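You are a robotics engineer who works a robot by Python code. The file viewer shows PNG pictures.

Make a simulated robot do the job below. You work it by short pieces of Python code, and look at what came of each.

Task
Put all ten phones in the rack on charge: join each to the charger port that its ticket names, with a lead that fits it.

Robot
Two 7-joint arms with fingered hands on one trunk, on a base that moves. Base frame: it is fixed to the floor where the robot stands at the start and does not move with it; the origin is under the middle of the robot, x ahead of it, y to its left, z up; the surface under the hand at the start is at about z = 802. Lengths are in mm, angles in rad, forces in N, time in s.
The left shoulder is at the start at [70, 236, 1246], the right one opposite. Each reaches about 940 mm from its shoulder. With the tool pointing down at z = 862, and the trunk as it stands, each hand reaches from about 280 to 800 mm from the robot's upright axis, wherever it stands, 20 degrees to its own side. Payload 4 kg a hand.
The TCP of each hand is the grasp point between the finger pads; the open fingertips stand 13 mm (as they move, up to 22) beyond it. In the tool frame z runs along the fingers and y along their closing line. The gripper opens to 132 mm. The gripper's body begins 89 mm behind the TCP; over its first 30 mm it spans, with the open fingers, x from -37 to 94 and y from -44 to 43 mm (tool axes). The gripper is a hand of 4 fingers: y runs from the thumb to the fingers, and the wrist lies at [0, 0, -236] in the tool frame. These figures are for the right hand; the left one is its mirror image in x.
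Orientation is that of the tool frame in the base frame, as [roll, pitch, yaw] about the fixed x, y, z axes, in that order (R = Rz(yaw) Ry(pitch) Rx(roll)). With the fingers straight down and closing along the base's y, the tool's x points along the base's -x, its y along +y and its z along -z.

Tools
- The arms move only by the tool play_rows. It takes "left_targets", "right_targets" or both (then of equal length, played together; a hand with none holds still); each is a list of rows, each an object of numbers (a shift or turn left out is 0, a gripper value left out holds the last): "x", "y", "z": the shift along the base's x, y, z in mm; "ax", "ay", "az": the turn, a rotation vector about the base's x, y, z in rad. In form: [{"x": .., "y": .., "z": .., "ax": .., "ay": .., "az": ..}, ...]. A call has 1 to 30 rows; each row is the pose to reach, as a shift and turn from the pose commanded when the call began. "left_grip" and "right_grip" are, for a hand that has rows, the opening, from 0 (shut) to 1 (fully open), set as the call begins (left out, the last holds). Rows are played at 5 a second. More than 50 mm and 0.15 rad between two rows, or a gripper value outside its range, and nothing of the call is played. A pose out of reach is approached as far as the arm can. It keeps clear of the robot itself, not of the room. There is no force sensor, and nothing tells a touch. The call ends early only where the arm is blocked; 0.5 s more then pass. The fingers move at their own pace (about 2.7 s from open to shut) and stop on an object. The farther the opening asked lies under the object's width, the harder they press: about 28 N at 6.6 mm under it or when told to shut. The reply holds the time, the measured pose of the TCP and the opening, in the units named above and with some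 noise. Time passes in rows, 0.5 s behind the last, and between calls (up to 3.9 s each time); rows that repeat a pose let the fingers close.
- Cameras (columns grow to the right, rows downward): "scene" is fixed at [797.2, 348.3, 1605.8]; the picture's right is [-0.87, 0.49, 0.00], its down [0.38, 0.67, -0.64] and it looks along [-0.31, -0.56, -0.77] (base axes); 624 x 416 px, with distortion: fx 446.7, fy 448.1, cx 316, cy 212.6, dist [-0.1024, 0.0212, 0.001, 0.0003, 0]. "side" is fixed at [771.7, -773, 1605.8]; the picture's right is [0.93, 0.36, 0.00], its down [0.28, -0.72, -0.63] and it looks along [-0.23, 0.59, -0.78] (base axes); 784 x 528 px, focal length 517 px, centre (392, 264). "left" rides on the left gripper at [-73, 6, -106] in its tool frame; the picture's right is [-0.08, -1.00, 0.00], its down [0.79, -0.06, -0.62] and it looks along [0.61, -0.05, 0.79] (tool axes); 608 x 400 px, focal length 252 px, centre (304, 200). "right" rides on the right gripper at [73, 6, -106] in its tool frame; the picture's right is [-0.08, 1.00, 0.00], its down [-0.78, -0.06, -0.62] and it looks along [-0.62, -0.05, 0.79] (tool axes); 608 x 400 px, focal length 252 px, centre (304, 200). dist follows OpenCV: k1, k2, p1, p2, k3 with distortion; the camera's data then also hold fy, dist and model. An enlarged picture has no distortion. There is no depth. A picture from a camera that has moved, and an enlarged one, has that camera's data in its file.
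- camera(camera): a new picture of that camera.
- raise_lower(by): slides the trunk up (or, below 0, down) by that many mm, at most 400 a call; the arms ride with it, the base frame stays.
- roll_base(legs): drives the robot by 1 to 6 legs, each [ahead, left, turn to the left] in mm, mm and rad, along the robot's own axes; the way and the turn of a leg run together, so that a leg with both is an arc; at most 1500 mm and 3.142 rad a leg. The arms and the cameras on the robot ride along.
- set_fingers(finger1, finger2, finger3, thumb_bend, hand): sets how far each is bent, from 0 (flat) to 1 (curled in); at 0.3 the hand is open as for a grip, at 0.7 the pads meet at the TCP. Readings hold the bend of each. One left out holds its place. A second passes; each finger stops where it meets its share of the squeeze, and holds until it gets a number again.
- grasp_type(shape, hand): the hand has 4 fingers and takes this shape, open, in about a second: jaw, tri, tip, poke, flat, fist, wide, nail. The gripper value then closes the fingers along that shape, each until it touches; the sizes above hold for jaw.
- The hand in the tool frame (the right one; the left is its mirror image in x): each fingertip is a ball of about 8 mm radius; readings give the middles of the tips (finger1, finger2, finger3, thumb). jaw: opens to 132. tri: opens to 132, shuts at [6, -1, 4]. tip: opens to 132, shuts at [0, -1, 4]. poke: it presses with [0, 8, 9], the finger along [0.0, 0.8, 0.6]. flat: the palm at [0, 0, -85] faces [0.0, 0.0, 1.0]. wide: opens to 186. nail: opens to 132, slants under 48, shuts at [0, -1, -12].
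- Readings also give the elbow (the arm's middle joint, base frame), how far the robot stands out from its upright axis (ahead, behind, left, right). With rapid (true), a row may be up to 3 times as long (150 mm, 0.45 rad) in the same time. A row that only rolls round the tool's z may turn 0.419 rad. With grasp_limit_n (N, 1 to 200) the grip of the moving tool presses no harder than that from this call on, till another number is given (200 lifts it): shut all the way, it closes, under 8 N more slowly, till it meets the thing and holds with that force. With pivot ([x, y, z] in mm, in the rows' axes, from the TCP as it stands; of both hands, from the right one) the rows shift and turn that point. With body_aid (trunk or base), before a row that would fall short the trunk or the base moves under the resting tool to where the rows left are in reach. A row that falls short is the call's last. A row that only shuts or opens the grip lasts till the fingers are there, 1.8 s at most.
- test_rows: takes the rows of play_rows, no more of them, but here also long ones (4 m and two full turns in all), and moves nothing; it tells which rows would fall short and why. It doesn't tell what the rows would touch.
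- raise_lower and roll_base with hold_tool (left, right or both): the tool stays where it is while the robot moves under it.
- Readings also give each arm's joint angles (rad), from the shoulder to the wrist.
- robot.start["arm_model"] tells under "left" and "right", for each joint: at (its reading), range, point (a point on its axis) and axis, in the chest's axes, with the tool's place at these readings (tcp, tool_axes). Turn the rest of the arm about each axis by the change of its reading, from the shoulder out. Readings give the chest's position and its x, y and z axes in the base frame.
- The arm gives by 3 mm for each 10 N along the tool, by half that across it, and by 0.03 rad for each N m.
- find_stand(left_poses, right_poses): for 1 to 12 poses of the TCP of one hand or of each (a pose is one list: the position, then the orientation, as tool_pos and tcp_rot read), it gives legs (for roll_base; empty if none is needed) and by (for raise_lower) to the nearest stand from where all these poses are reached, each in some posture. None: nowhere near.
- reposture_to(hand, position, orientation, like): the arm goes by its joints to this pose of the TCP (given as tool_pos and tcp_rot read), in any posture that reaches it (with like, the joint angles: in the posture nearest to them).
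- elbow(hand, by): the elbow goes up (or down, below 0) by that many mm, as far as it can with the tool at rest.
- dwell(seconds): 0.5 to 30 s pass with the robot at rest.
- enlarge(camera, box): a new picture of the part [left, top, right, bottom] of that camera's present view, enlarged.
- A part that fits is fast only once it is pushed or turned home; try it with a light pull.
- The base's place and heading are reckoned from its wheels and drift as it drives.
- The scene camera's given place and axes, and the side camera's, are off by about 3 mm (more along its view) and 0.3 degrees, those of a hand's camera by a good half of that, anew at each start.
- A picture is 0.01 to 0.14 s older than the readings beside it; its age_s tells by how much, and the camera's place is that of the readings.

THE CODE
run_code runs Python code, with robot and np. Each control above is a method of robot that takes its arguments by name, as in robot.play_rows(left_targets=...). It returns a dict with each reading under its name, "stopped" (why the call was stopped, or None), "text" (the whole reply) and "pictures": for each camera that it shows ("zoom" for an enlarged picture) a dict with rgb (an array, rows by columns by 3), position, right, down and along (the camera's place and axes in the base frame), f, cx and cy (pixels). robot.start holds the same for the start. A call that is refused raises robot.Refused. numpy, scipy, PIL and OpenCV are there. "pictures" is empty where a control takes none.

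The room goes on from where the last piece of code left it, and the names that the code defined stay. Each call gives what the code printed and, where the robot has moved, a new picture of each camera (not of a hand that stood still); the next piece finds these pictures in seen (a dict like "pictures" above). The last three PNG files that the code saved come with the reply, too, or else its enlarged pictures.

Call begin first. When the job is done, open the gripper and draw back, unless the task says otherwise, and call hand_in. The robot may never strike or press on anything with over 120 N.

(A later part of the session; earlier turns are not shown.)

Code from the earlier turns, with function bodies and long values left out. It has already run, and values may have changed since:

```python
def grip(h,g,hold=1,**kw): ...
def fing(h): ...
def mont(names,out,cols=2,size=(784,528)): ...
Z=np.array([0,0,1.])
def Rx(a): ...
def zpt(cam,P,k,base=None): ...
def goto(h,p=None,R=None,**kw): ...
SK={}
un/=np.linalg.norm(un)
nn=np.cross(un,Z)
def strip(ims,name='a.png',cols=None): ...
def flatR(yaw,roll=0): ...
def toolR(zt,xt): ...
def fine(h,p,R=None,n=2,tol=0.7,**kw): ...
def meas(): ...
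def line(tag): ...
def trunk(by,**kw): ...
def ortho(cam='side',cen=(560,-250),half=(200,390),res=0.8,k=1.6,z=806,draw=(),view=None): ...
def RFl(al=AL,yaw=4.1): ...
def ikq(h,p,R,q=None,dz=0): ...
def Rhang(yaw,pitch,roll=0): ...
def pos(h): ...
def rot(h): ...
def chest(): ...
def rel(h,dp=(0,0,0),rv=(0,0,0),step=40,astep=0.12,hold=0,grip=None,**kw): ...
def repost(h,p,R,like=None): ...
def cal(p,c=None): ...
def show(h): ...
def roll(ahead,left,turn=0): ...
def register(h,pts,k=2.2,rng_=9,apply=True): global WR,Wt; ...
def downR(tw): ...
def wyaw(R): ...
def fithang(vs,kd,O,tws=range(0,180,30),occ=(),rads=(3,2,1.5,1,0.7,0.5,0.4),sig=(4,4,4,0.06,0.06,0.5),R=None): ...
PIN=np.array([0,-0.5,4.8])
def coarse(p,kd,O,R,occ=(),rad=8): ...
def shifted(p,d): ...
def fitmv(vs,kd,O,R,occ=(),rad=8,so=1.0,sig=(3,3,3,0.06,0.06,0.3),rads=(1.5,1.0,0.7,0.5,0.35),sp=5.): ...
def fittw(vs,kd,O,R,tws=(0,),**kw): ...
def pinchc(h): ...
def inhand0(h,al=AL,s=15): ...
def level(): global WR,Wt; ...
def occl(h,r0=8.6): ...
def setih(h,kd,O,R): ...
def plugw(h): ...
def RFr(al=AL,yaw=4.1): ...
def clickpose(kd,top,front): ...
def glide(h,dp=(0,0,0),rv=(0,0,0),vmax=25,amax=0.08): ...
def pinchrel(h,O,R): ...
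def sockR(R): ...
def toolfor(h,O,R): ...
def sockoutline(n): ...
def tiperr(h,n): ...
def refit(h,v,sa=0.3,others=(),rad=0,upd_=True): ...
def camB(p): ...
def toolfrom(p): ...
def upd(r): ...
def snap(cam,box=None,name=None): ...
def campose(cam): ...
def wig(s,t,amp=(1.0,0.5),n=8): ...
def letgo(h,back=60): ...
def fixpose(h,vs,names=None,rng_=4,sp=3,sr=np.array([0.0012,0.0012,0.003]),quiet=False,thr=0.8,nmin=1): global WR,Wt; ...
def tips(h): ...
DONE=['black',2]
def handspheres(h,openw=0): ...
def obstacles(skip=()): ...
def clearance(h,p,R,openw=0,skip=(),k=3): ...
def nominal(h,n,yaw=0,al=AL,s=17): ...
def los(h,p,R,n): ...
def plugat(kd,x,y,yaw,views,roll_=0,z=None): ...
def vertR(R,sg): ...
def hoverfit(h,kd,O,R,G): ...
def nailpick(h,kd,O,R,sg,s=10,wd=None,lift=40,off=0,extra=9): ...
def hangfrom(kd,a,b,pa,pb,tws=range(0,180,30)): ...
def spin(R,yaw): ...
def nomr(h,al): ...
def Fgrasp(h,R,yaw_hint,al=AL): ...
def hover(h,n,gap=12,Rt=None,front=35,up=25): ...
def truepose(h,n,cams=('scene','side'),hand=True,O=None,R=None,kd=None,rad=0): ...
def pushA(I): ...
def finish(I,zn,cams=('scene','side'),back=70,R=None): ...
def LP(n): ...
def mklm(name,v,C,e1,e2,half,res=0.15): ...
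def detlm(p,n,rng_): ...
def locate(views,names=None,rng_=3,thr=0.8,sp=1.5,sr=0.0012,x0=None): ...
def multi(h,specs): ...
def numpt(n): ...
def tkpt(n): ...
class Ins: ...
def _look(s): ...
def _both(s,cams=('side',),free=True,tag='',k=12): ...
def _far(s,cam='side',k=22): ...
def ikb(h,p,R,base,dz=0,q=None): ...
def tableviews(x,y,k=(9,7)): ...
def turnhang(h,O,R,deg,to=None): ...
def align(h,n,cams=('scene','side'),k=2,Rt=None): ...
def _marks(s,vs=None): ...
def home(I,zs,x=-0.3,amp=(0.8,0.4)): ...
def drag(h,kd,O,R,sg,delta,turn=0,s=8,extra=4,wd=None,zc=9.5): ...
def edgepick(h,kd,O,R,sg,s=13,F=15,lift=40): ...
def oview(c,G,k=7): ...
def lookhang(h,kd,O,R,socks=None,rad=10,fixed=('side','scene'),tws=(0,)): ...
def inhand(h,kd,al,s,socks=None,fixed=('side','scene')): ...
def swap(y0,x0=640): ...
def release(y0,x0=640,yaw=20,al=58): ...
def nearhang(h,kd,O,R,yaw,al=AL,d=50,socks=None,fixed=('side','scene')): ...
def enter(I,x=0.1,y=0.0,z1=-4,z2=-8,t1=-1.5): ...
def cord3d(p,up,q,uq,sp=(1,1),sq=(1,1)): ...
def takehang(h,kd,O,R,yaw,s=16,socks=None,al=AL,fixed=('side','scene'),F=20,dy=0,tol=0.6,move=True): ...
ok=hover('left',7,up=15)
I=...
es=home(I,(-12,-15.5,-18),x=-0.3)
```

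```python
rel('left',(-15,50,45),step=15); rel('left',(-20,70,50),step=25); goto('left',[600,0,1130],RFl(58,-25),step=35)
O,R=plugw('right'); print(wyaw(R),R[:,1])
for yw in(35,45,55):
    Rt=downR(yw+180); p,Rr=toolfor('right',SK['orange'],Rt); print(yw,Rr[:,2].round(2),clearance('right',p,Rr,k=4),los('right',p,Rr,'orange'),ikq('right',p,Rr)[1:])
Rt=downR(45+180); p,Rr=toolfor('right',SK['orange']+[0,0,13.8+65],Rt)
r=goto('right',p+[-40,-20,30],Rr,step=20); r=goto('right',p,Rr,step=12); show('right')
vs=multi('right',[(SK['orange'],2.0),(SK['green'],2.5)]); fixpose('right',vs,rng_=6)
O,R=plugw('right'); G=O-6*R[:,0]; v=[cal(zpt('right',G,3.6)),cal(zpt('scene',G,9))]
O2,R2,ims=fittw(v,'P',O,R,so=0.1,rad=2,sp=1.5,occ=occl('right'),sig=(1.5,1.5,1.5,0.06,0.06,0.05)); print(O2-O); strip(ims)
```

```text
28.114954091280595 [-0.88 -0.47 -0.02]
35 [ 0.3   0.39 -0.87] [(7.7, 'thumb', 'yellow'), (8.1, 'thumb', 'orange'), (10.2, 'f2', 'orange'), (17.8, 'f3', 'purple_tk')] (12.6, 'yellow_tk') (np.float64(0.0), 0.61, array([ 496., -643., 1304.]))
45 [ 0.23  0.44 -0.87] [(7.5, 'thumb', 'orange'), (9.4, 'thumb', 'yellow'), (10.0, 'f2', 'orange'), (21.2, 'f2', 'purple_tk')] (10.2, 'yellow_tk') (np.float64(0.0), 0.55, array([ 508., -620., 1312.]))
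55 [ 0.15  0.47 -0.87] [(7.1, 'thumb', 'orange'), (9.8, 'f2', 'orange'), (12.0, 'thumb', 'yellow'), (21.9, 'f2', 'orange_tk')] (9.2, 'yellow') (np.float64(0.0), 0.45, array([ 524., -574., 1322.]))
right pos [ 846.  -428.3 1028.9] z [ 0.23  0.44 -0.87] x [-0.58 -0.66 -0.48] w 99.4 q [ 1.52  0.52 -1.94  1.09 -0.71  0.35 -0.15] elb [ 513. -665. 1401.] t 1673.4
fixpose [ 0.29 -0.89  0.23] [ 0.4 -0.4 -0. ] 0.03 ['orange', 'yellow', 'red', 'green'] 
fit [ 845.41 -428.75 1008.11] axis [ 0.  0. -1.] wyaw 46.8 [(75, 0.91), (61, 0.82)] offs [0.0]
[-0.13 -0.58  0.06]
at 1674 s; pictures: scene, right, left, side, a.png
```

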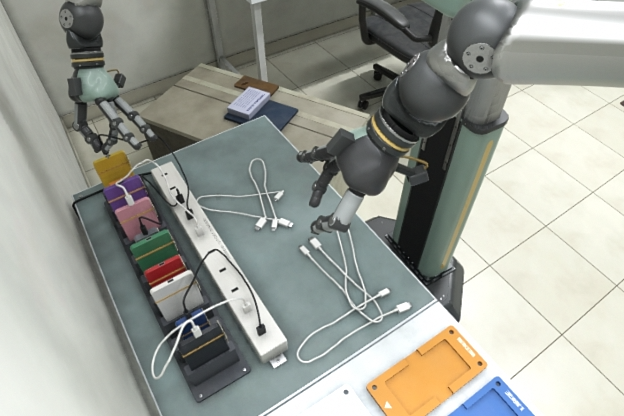

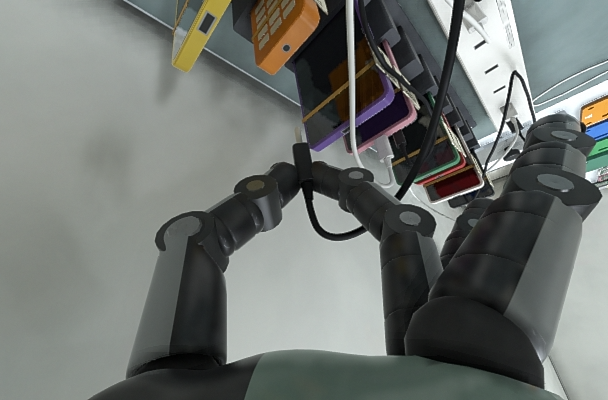

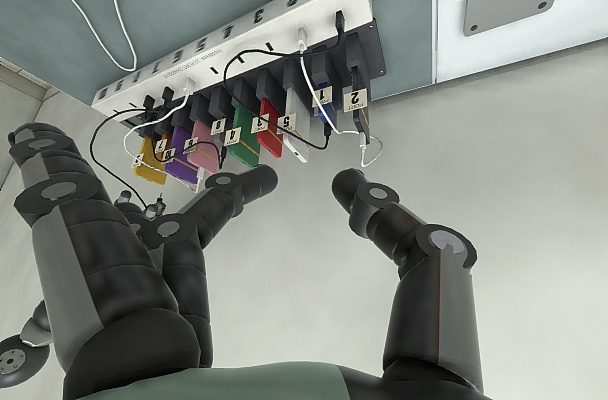

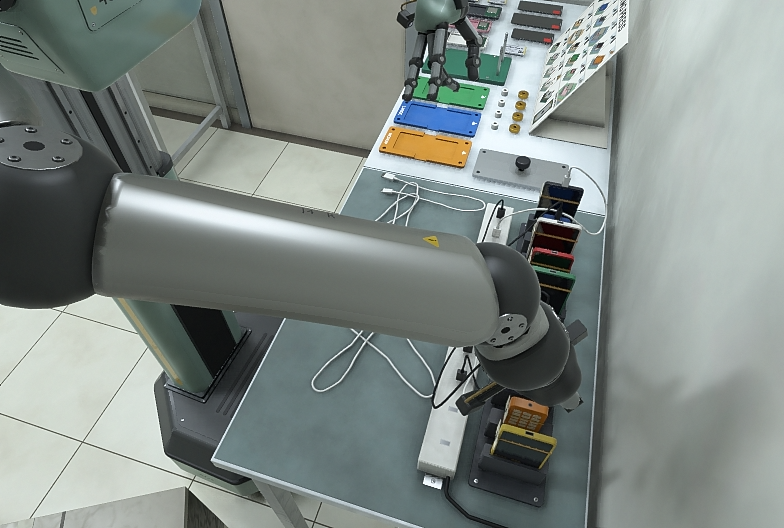

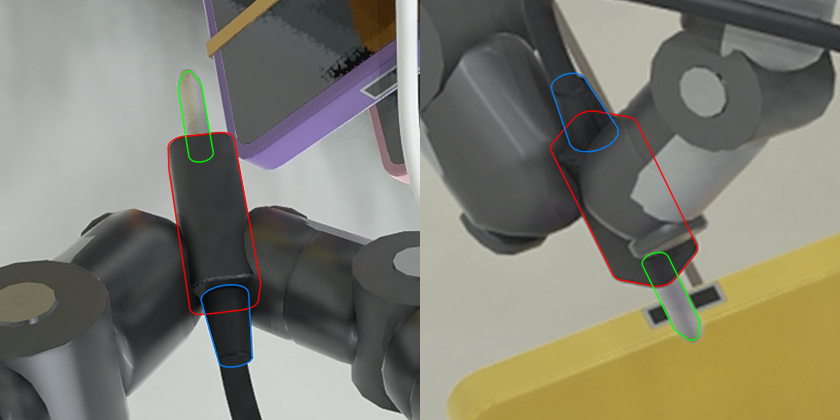

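```python
setih('right','P',O2,R2)
p,Rr=toolfor('right',SK['orange']+[0,0,13.8+13],Rt)
r=goto('right',p+[0,0,15],Rr,step=8); r=fine('right',p,Rr,step=6)
I=Ins('right','orange',names=['yellow','orange']); I.specs=[(SK['orange']+[0,0,16],3.2),((SK['orange']+SK['yellow'])/2,1.5)]
I.both(cams=('scene',),tag='start',k=10)
for z in(4,3.5): I.to([0,0,z]); I.both(cams=('scene',),tag='hover',k=10)
I.close(); I.pics(5)
```

```text
start tip [ 1.25 -0.41 14.04] cmd [ 1.25 -0.41 14.04] tilt [ 0.1  0.  38.3] slip [-0.2  0.4 -0.1] [(62, 0.9), (55, 0.67)]
hover tip [0.13 0.81 4.38] cmd [0.07 0.41 4.19] tilt [-0.  -0.1 39. ] slip [ 0.  0. -0.] [(77, 0.87), (52, 0.83)]
hover tip [-0.79 -0.06  3.37] cmd [-0.26 -0.02  3.46] tilt [-0.   0.  39.9] slip [ 0.  -0.1  0.1] [(77, 0.81), (52, 0.85)]
at 1680 s; pictures: scene, right, side, a.png
```

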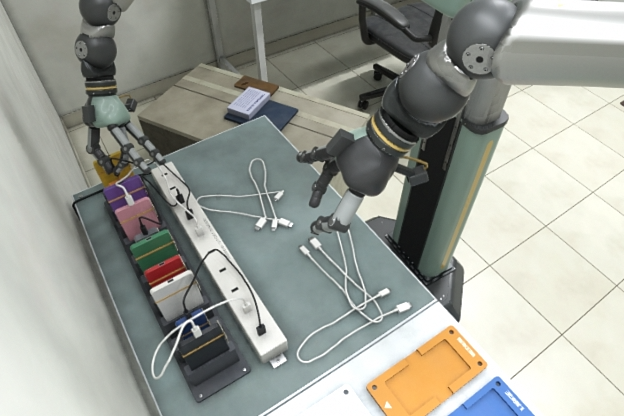

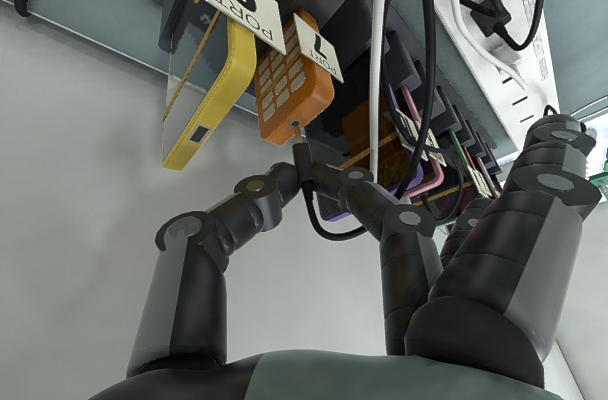

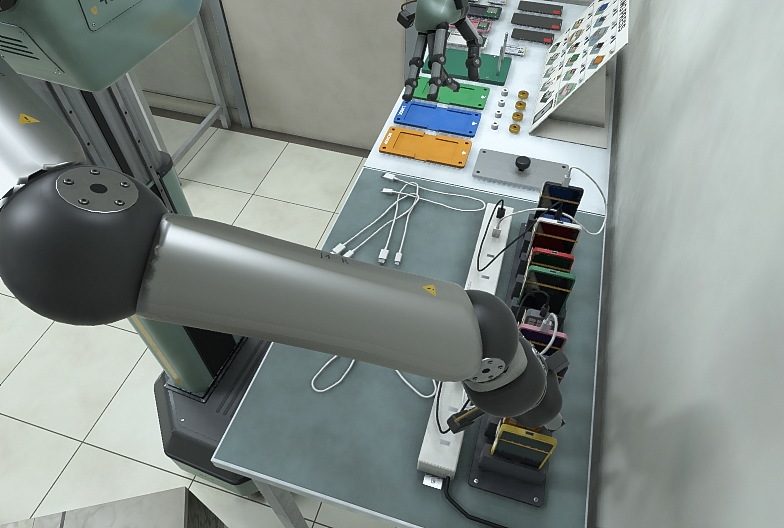

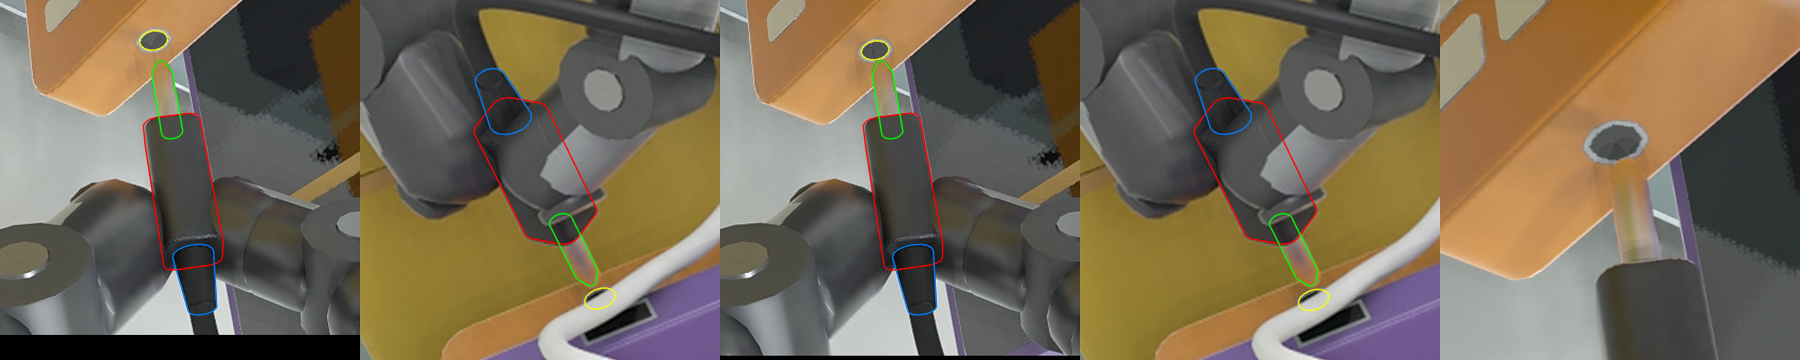

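```python
I.ims=[]; keep=[]
for z,x,y in((-4,0.2,-0.1),(-9,0,-0.3),(-14,-0.3,-0.5),(-18,-0.4,-0.6)):
    I.wig([x,y,z],amp=(0.4,0.4)); e=I.both(cams=('scene',),free=False,tag='push',k=10); I.close(); keep.append(I.ims[-1])
    if e[2]>z*0.5: break
I.far('scene',16); strip(keep+[I.ims[-1]])
```

```text
push tip [ 0.11  0.36 -2.99] cmd [ 0.2 -0.1 -4. ] tilt [ 0.4 -0.1 39.4] slip [ 0.1 -0.9 -0.1] [(74, 0.81), (58, 0.79)]
push tip [ 0.21 -0.04 -7.52] cmd [ 0.  -0.3 -9. ] tilt [ 0.5  0.1 39.5] slip [-0.5  1.  -0. ] [(76, 0.76), (50, 0.68)]
push tip [ 0.51 -0.09 -9.47] cmd [ -0.3  -0.5 -14. ] tilt [ 0.6  0.5 39.7] slip [-0.6  0.4  0.2] [(74, 0.68), (47, 0.49)]
push tip [  0.27   0.51 -14.23] cmd [ -0.4  -0.6 -18. ] tilt [ 0.7  1.4 40. ] slip [ 0.6 -1.   0.4] [(76, 0.63), (53, 0.45)]
at 1688 s; pictures: scene, right, side, a.png
```

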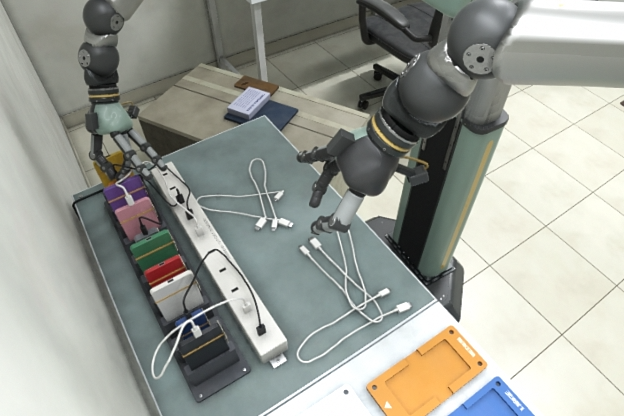

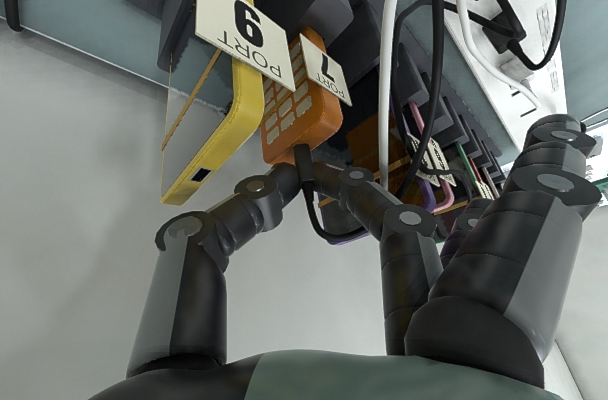

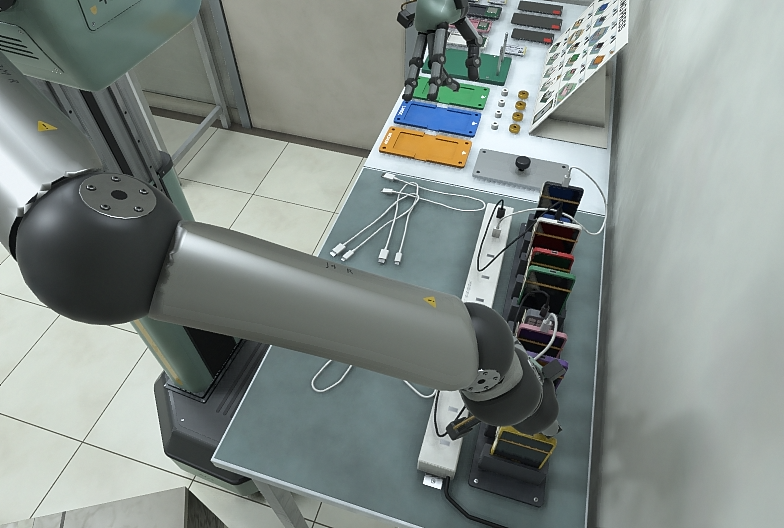

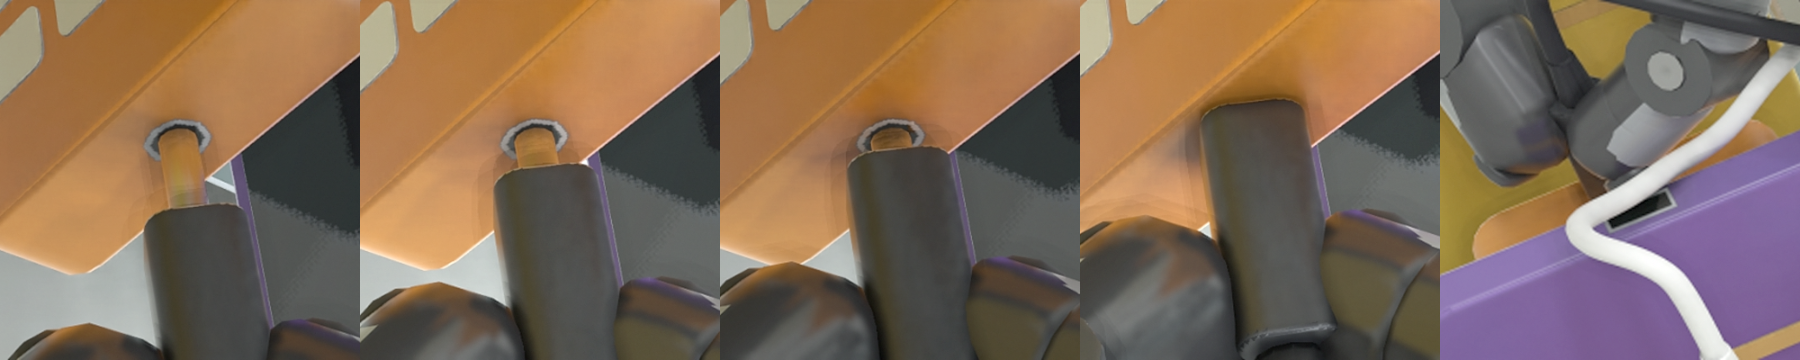

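```python
I.ims=[]; z0=pos('right')[2]
I.wig([-0.4,-0.7,-21],amp=(0.3,0.3)); I.close(); z1=pos('right')[2]; print('further',z1-z0)
I.to([0,0,-12.5],step=1.5,hold=3); print('pull: hand rose',pos('right')[2]-z1); I.close()
I.to([0,-0.3,-17],step=2,hold=1); I.to([0,0,-14.8],step=2,hold=1)
upd(robot.set_fingers(finger2=0.65,thumb_bend=0.65,hand='right')); fing('right')
hz=rot('right')[:,2]*[1,1,0]; hz/=np.linalg.norm(hz)
rel('right',-hz*6+[0,0,14],step=5); rel('right',-hz*22+[0,0,28],step=8); rel('right',-hz*20+[0,0,25],step=8)
I.close(); DONE.append('orange'); keep=I.ims
rel('right',-hz*30+[0,0,50],step=15); goto('right',[640,-640,1120],RFr(60,30),step=30); level()
O,R,ims=truepose(None,'orange',hand=False,O=SK['orange'].copy(),R=downR(45),kd='P')
strip(keep+ims)
c=cal(zpt('side',SK['purple']-[60,10,20],2.8)); d=cal(zpt('scene',SK['purple']-[60,10,20],4)); mont([c,d],'b.png')
```

```text
further -0.20099269805689346
pull: hand rose 1.0682552974959663
right fingers w 109.3 bend [0.0, 0.65, 0.09, 0.65] tips [[23.6, 104.4, -13.1], [0.1, 16.0, 5.7], [-23.3, 94.0, -5.7], [1.0, -17.1, 3.8]] t 1695.1
tip [  0.37  -0.01 -14.88] front [ 0.25 -0.1  -1.08] tilt [ 0.5  0.4 37.5] [(100, 0.69), (65, 0.68)]
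at 1703 s; pictures: scene, right, side, a.png, b.png
```

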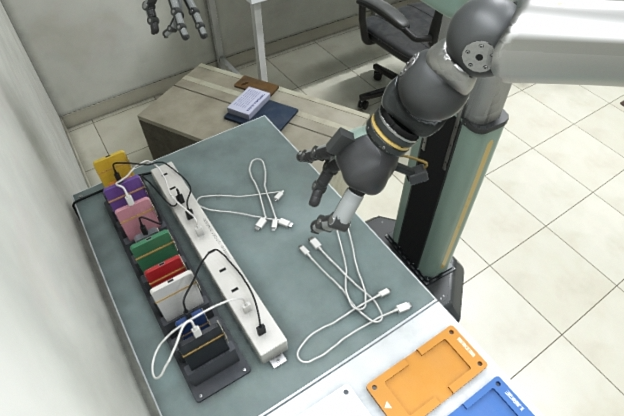

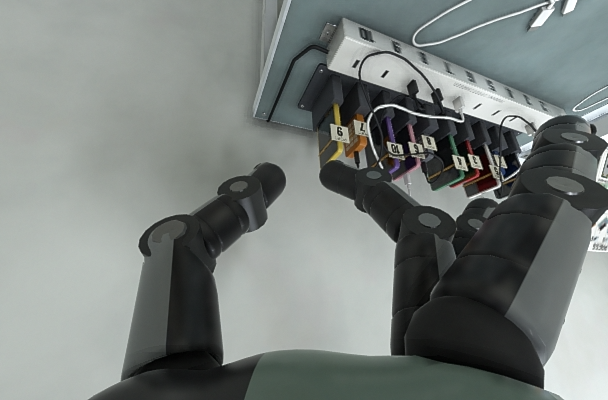

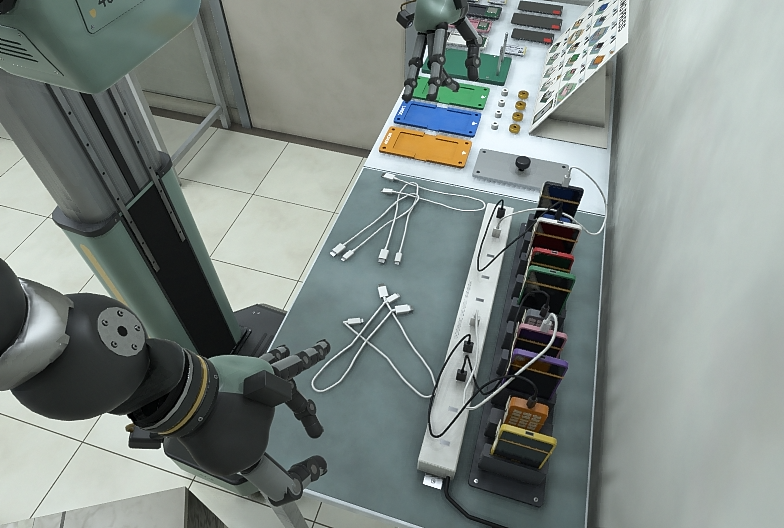

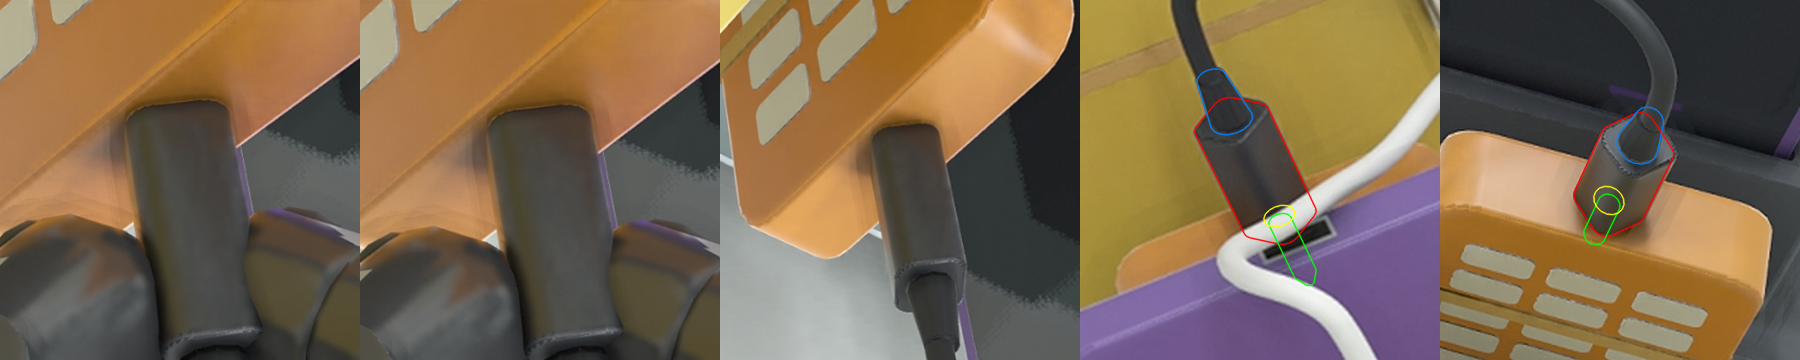

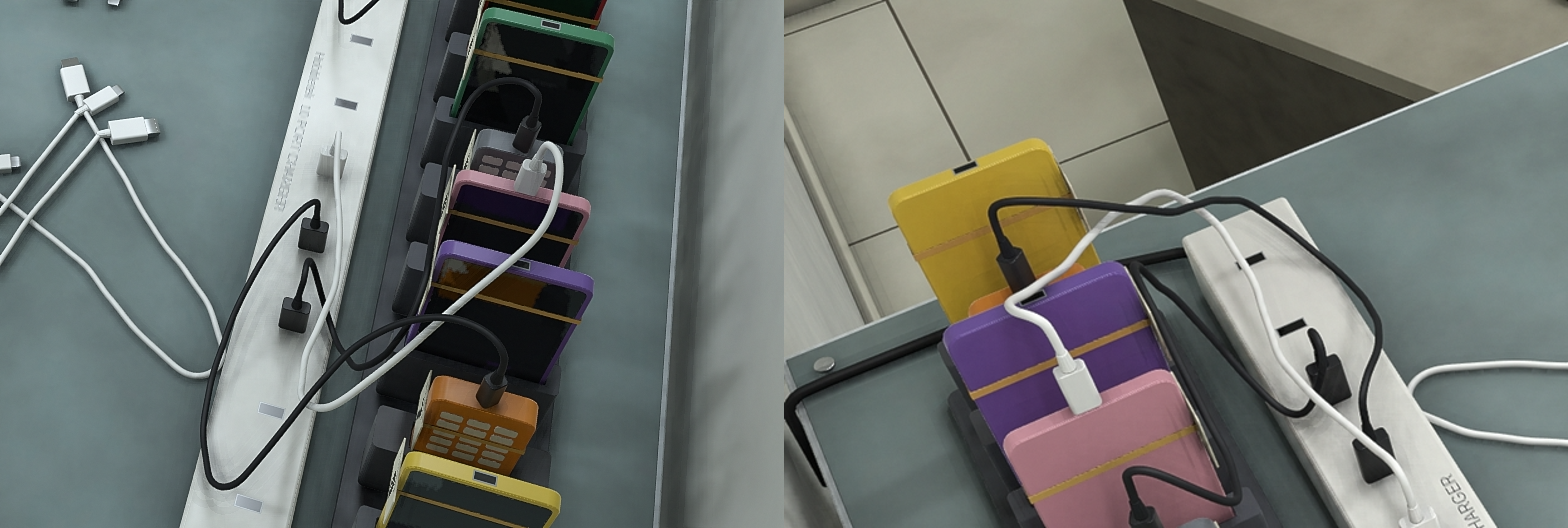

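```python
tl=np.radians(15); zt=np.sin(tl)*nn-np.cos(tl)*Z; Rv=toolR(zt,-un)
C0=SK['pink']-24.5*un+14*nn
for z,dx in((1010,0),(957,0),(957,-30),(957,-60)):
    Cq=C0*[1,1,0]+[0,0,z]+dx*nn; print(clearance('right',Cq-Rv@PIN,Rv,k=4),ikq('right',Cq-Rv@PIN,Rv,q=[1.5,0.3,-2,1,-1,0.4,-0.8])[1:3])
grip('right',0.0,hold=9,grasp_limit_n=10); upd(robot.set_fingers(finger1=0.0,finger3=0.0,hand='right'))
r=goto('right',[770,-400,1090],Rv,step=25,astep=0.12); r=fine('right',C0*[1,1,0]+[0,0,1022]-Rv@PIN,Rv,step=15); show('right')
vs=multi('right',[(SK['purple']+[0,10,10],2.2),(SK['yellow'],2.5)]); fixpose('right',vs,rng_=6); level(); f=cal(vs[0])
d=cal(zpt('scene',SK['purple']+[0,20,15],9)); mont([f,d],'a.png',size=(912,600))
```

```text
[(20.8, 'f2', 'pink_sr'), (27.8, 'f2', 'pink_plug'), (32.6, 'thumb', 'pink_sr'), (37.4, 'f2', 'purple')] (np.float64(0.0), 0.31)
[(12.2, 'f2', 'pink'), (12.4, 'thumb', 'pink'), (13.3, 'f2', 'pink_plug'), (13.3, 'f2', 'purple_tk')] (np.float64(0.0), 0.37)
[(3.9, 'f2', 'pink_tk'), (6.6, 'f2', 'purple_tk'), (11.4, 'thumb', 'pink_plug'), (11.5, 'thumb', 'pink_sr')] (np.float64(0.0), 0.35)
[(5.0, 'thumb', 'pink_tk'), (5.9, 'thumb', 'purple_tk'), (12.5, 'thumb', 'pink'), (14.4, 'f2', 'pink_tk')] (np.float64(0.0), 0.35)
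right pos [ 850.5 -344.6 1028.1] z [ 0.26  0.02 -0.97] x [ 0.08 -1.    0.  ] w 90.6 q [ 1.6   0.08 -2.05  0.92 -1.01  0.11 -0.72] elb [ 544. -518. 1422.] t 1714.6
fixpose [0. 0. 0.] [0. 0. 0.] 0 [] NOT APPLIED
at 1715 s; pictures: scene, right, side, a.png
```

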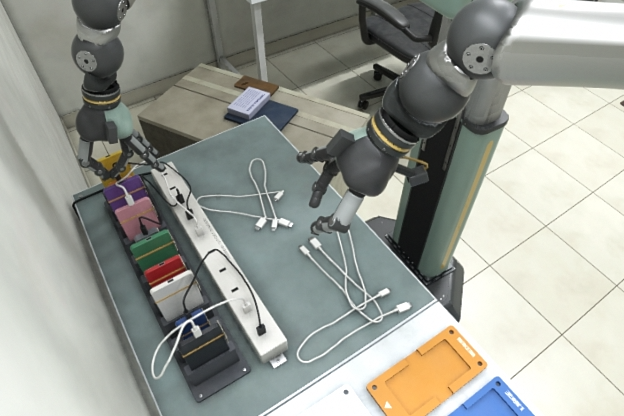

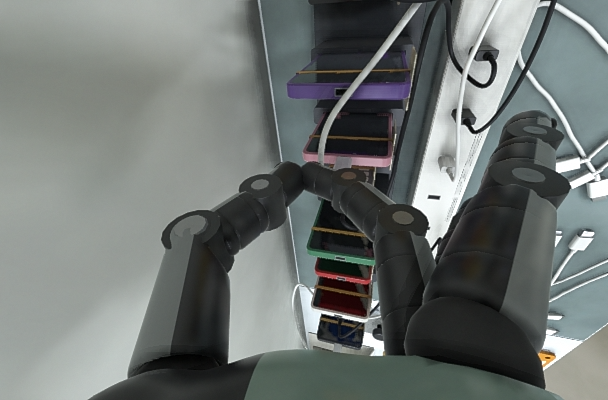

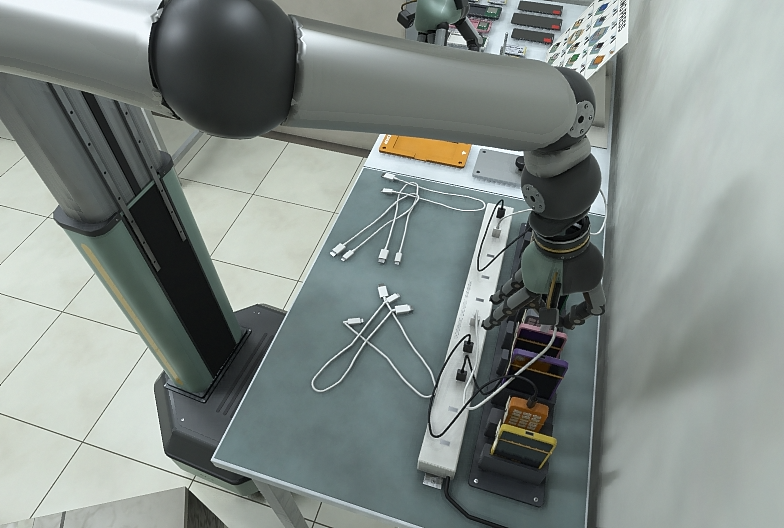

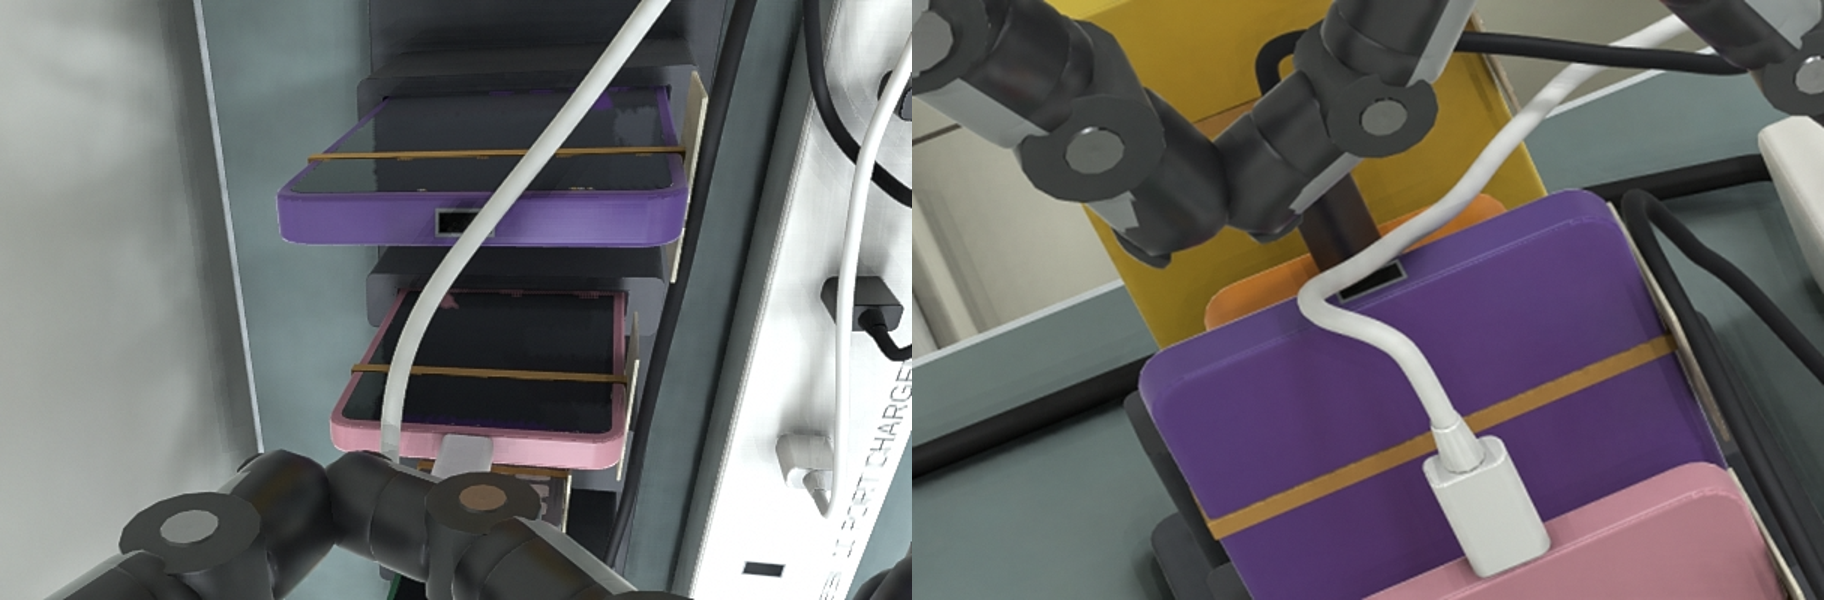

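```python
import inspect
print(pos('right'),pos('left'))
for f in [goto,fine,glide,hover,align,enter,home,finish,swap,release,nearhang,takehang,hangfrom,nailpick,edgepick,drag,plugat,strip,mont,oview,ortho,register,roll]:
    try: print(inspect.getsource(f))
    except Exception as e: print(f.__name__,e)
```

```text
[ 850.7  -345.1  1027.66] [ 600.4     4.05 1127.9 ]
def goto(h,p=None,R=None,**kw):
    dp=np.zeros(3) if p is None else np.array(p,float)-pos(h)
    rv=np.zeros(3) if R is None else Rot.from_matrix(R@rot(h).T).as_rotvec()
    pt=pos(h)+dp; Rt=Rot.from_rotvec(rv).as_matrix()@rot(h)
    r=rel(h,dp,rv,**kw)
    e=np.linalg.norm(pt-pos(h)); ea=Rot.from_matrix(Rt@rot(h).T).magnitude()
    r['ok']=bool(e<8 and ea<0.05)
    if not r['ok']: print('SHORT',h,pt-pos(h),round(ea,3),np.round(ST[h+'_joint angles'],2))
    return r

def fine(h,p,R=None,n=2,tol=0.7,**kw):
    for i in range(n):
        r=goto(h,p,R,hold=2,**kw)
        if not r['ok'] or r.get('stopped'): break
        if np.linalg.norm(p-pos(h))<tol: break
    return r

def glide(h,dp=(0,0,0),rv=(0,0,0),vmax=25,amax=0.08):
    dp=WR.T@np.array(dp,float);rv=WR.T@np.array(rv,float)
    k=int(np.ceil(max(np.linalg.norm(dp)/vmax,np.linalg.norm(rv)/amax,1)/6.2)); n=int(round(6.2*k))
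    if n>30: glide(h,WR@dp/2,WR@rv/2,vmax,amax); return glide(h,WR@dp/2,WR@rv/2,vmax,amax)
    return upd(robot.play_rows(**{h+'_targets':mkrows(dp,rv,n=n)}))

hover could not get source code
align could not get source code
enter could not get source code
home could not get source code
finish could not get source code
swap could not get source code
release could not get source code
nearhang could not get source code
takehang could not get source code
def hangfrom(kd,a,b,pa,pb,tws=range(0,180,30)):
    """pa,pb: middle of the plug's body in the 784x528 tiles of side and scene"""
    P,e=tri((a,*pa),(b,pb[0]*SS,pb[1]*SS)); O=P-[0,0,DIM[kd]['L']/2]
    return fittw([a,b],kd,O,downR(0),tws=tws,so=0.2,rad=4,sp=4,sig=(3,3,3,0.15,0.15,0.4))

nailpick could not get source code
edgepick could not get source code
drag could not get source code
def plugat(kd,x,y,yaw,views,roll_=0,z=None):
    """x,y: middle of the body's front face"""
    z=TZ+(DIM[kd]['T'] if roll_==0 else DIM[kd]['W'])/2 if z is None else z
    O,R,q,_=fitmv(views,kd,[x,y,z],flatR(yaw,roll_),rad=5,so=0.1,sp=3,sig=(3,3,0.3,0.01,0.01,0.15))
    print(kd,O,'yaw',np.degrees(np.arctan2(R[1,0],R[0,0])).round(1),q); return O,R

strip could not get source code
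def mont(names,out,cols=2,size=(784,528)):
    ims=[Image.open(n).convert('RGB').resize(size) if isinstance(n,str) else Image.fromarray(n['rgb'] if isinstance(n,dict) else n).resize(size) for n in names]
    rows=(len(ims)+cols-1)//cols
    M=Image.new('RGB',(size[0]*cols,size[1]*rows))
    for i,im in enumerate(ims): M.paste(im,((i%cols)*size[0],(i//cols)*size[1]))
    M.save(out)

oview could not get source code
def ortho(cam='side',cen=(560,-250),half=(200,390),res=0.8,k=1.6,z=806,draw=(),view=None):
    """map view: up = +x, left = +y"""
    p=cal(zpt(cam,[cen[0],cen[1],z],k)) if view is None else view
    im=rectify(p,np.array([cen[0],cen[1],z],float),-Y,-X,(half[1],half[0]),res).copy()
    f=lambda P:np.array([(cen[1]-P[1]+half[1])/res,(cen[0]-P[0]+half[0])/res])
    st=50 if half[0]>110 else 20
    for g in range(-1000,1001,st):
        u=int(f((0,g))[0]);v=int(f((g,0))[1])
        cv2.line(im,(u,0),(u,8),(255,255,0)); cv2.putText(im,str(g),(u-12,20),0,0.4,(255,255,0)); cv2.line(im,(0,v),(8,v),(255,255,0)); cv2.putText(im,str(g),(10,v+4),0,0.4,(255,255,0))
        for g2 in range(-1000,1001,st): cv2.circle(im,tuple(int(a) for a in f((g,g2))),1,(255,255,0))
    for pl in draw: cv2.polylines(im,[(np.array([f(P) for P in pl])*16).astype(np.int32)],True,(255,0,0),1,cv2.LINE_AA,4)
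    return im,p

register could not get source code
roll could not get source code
at 1715 s; pictures: none, as the robot has not moved
```

```python
import glob,os,re
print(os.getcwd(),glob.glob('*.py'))
src={}
for fn in sorted(glob.glob('fit*.py')):
    t=open(fn).read()
    for m in re.finditer(r'^(def|class) (\w+).*?(?=^(?:def|class) |\Z)',t,flags=re.S|re.M):
        src[m.group(2)]=(fn,m.group(0))
print({k:v[0] for k,v in src.items()})
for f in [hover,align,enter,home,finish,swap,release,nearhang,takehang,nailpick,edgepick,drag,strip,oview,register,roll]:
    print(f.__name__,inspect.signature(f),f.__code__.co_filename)
```

```text
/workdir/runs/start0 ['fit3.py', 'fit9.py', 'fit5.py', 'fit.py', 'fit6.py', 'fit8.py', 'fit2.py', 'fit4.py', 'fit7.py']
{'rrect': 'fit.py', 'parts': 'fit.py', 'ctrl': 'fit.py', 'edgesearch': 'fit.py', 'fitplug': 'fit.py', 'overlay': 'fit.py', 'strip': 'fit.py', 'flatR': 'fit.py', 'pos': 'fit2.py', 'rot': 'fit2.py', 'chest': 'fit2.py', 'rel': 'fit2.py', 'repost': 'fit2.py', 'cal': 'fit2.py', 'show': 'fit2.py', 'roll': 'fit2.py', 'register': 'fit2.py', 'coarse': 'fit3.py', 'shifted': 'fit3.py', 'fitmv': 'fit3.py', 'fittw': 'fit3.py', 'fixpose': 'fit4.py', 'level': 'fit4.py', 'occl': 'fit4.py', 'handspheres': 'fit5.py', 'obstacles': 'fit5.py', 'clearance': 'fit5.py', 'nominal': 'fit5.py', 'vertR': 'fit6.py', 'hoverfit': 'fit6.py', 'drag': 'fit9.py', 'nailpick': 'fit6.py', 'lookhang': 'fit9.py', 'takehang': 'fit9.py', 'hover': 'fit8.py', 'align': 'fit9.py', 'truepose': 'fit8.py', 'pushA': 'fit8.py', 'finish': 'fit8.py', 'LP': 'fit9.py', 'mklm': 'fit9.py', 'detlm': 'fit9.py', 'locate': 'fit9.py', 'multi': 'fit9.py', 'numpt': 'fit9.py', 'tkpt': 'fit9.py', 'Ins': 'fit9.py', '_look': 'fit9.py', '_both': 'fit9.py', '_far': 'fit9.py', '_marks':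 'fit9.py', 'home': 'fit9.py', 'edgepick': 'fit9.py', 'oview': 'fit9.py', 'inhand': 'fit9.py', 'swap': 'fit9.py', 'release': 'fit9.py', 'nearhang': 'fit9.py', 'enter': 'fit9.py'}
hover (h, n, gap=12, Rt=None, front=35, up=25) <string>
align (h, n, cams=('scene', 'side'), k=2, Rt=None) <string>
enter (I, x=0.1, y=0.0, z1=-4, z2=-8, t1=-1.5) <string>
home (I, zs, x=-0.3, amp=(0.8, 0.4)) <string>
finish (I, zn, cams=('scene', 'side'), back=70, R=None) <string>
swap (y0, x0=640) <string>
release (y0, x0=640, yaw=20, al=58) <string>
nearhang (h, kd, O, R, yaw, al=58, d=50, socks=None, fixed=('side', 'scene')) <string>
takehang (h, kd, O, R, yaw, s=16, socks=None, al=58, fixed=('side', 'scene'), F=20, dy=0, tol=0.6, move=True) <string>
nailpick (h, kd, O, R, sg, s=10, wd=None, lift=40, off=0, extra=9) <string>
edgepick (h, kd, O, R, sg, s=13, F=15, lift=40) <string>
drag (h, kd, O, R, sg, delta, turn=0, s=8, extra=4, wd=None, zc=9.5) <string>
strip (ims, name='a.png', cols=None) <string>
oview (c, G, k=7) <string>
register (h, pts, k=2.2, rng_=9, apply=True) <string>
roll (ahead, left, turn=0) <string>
at 1715 s; pictures: none, as the robot has not moved
```

```python
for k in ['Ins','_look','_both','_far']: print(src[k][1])
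P=SK['pink']-24.5*un+[0,0,30]
a=cal(zpt('side',P,4)); b=cal(zpt('scene',P,4)); c=robot.camera(camera='right')['pictures']['right']; d=robot.camera(camera='side')['pictures']['side']
mont([a,b,c,d],'a.png')
```

```text
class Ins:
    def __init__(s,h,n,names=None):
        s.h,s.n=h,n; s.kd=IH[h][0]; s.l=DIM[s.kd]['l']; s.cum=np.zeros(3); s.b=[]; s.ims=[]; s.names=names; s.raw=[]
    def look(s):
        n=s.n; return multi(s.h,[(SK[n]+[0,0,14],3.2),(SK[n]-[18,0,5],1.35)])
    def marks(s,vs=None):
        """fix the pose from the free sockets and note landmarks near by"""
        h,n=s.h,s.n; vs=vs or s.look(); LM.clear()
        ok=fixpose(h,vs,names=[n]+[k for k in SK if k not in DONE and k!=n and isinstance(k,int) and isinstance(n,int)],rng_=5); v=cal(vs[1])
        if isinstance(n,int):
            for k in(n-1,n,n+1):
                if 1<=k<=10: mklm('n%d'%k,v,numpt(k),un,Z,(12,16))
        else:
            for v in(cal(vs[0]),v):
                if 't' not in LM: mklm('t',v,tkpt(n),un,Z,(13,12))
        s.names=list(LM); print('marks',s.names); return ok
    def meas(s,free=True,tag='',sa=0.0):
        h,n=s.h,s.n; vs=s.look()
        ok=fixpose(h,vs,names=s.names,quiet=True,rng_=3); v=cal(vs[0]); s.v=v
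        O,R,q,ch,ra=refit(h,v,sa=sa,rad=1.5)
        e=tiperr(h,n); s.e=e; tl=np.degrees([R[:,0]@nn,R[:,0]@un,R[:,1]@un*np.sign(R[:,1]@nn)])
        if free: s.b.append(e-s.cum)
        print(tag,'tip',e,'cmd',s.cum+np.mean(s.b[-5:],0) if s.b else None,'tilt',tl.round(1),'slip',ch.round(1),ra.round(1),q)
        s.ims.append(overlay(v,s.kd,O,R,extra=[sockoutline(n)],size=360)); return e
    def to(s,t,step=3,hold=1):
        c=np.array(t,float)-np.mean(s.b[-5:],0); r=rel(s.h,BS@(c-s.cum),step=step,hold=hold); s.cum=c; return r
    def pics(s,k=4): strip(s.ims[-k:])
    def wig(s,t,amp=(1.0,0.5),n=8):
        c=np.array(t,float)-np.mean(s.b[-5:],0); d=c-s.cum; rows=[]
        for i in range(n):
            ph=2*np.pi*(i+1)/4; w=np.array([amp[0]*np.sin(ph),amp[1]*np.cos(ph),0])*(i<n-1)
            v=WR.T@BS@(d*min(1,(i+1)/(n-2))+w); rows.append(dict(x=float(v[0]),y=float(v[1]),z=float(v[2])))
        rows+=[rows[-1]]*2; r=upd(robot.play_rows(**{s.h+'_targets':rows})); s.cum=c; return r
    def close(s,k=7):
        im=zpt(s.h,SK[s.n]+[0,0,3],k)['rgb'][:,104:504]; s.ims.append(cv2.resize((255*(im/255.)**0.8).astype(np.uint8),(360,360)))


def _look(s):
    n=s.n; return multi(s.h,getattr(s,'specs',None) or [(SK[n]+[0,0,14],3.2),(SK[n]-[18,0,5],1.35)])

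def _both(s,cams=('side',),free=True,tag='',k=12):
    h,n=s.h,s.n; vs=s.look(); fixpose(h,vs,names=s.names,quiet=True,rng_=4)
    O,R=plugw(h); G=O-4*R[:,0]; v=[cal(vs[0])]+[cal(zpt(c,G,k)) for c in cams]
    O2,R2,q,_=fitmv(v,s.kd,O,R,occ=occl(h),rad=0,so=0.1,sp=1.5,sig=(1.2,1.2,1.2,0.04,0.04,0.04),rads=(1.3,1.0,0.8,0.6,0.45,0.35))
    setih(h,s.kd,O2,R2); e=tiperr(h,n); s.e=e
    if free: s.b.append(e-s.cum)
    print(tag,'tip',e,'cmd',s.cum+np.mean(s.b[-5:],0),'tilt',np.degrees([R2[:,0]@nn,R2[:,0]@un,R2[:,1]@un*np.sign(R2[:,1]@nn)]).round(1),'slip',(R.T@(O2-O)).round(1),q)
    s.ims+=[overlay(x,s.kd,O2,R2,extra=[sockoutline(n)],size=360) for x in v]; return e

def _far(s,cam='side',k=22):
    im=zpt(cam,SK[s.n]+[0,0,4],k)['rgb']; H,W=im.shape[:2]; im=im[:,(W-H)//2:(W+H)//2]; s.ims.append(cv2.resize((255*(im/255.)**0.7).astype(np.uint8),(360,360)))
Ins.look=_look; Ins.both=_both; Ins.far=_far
at 1715 s; pictures: a.png
```

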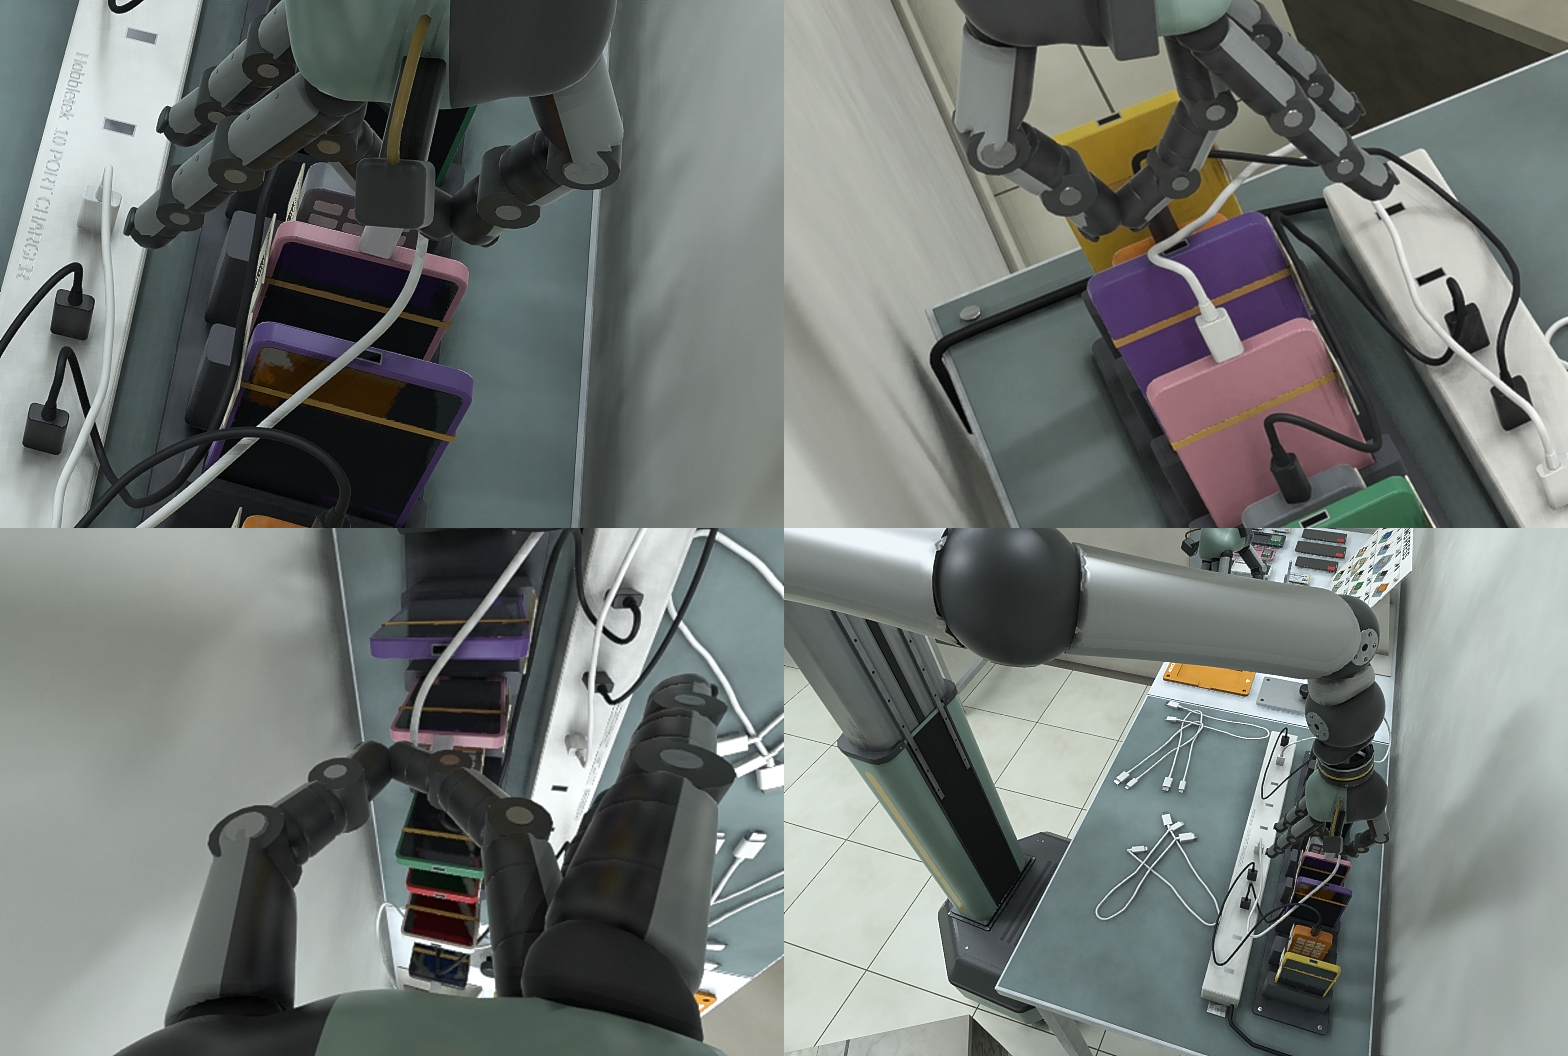

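```python
print(C0,pos('right')+Rv@PIN)
ims=[]
for z in (992,975):
    r=goto('right',C0*[1,1,0]+[0,0,z]-1.5*nn-Rv@PIN,Rv,step=6,hold=2)
    ims+=[cal(zpt('side',P,5)),cal(zpt('scene',P,5))]
mont(ims,'a.png')
```

```text
[ 852.   -343.56  956.49] [ 852.42 -344.97 1023.15]
at 1718 s; pictures: scene, right, side, a.png
```

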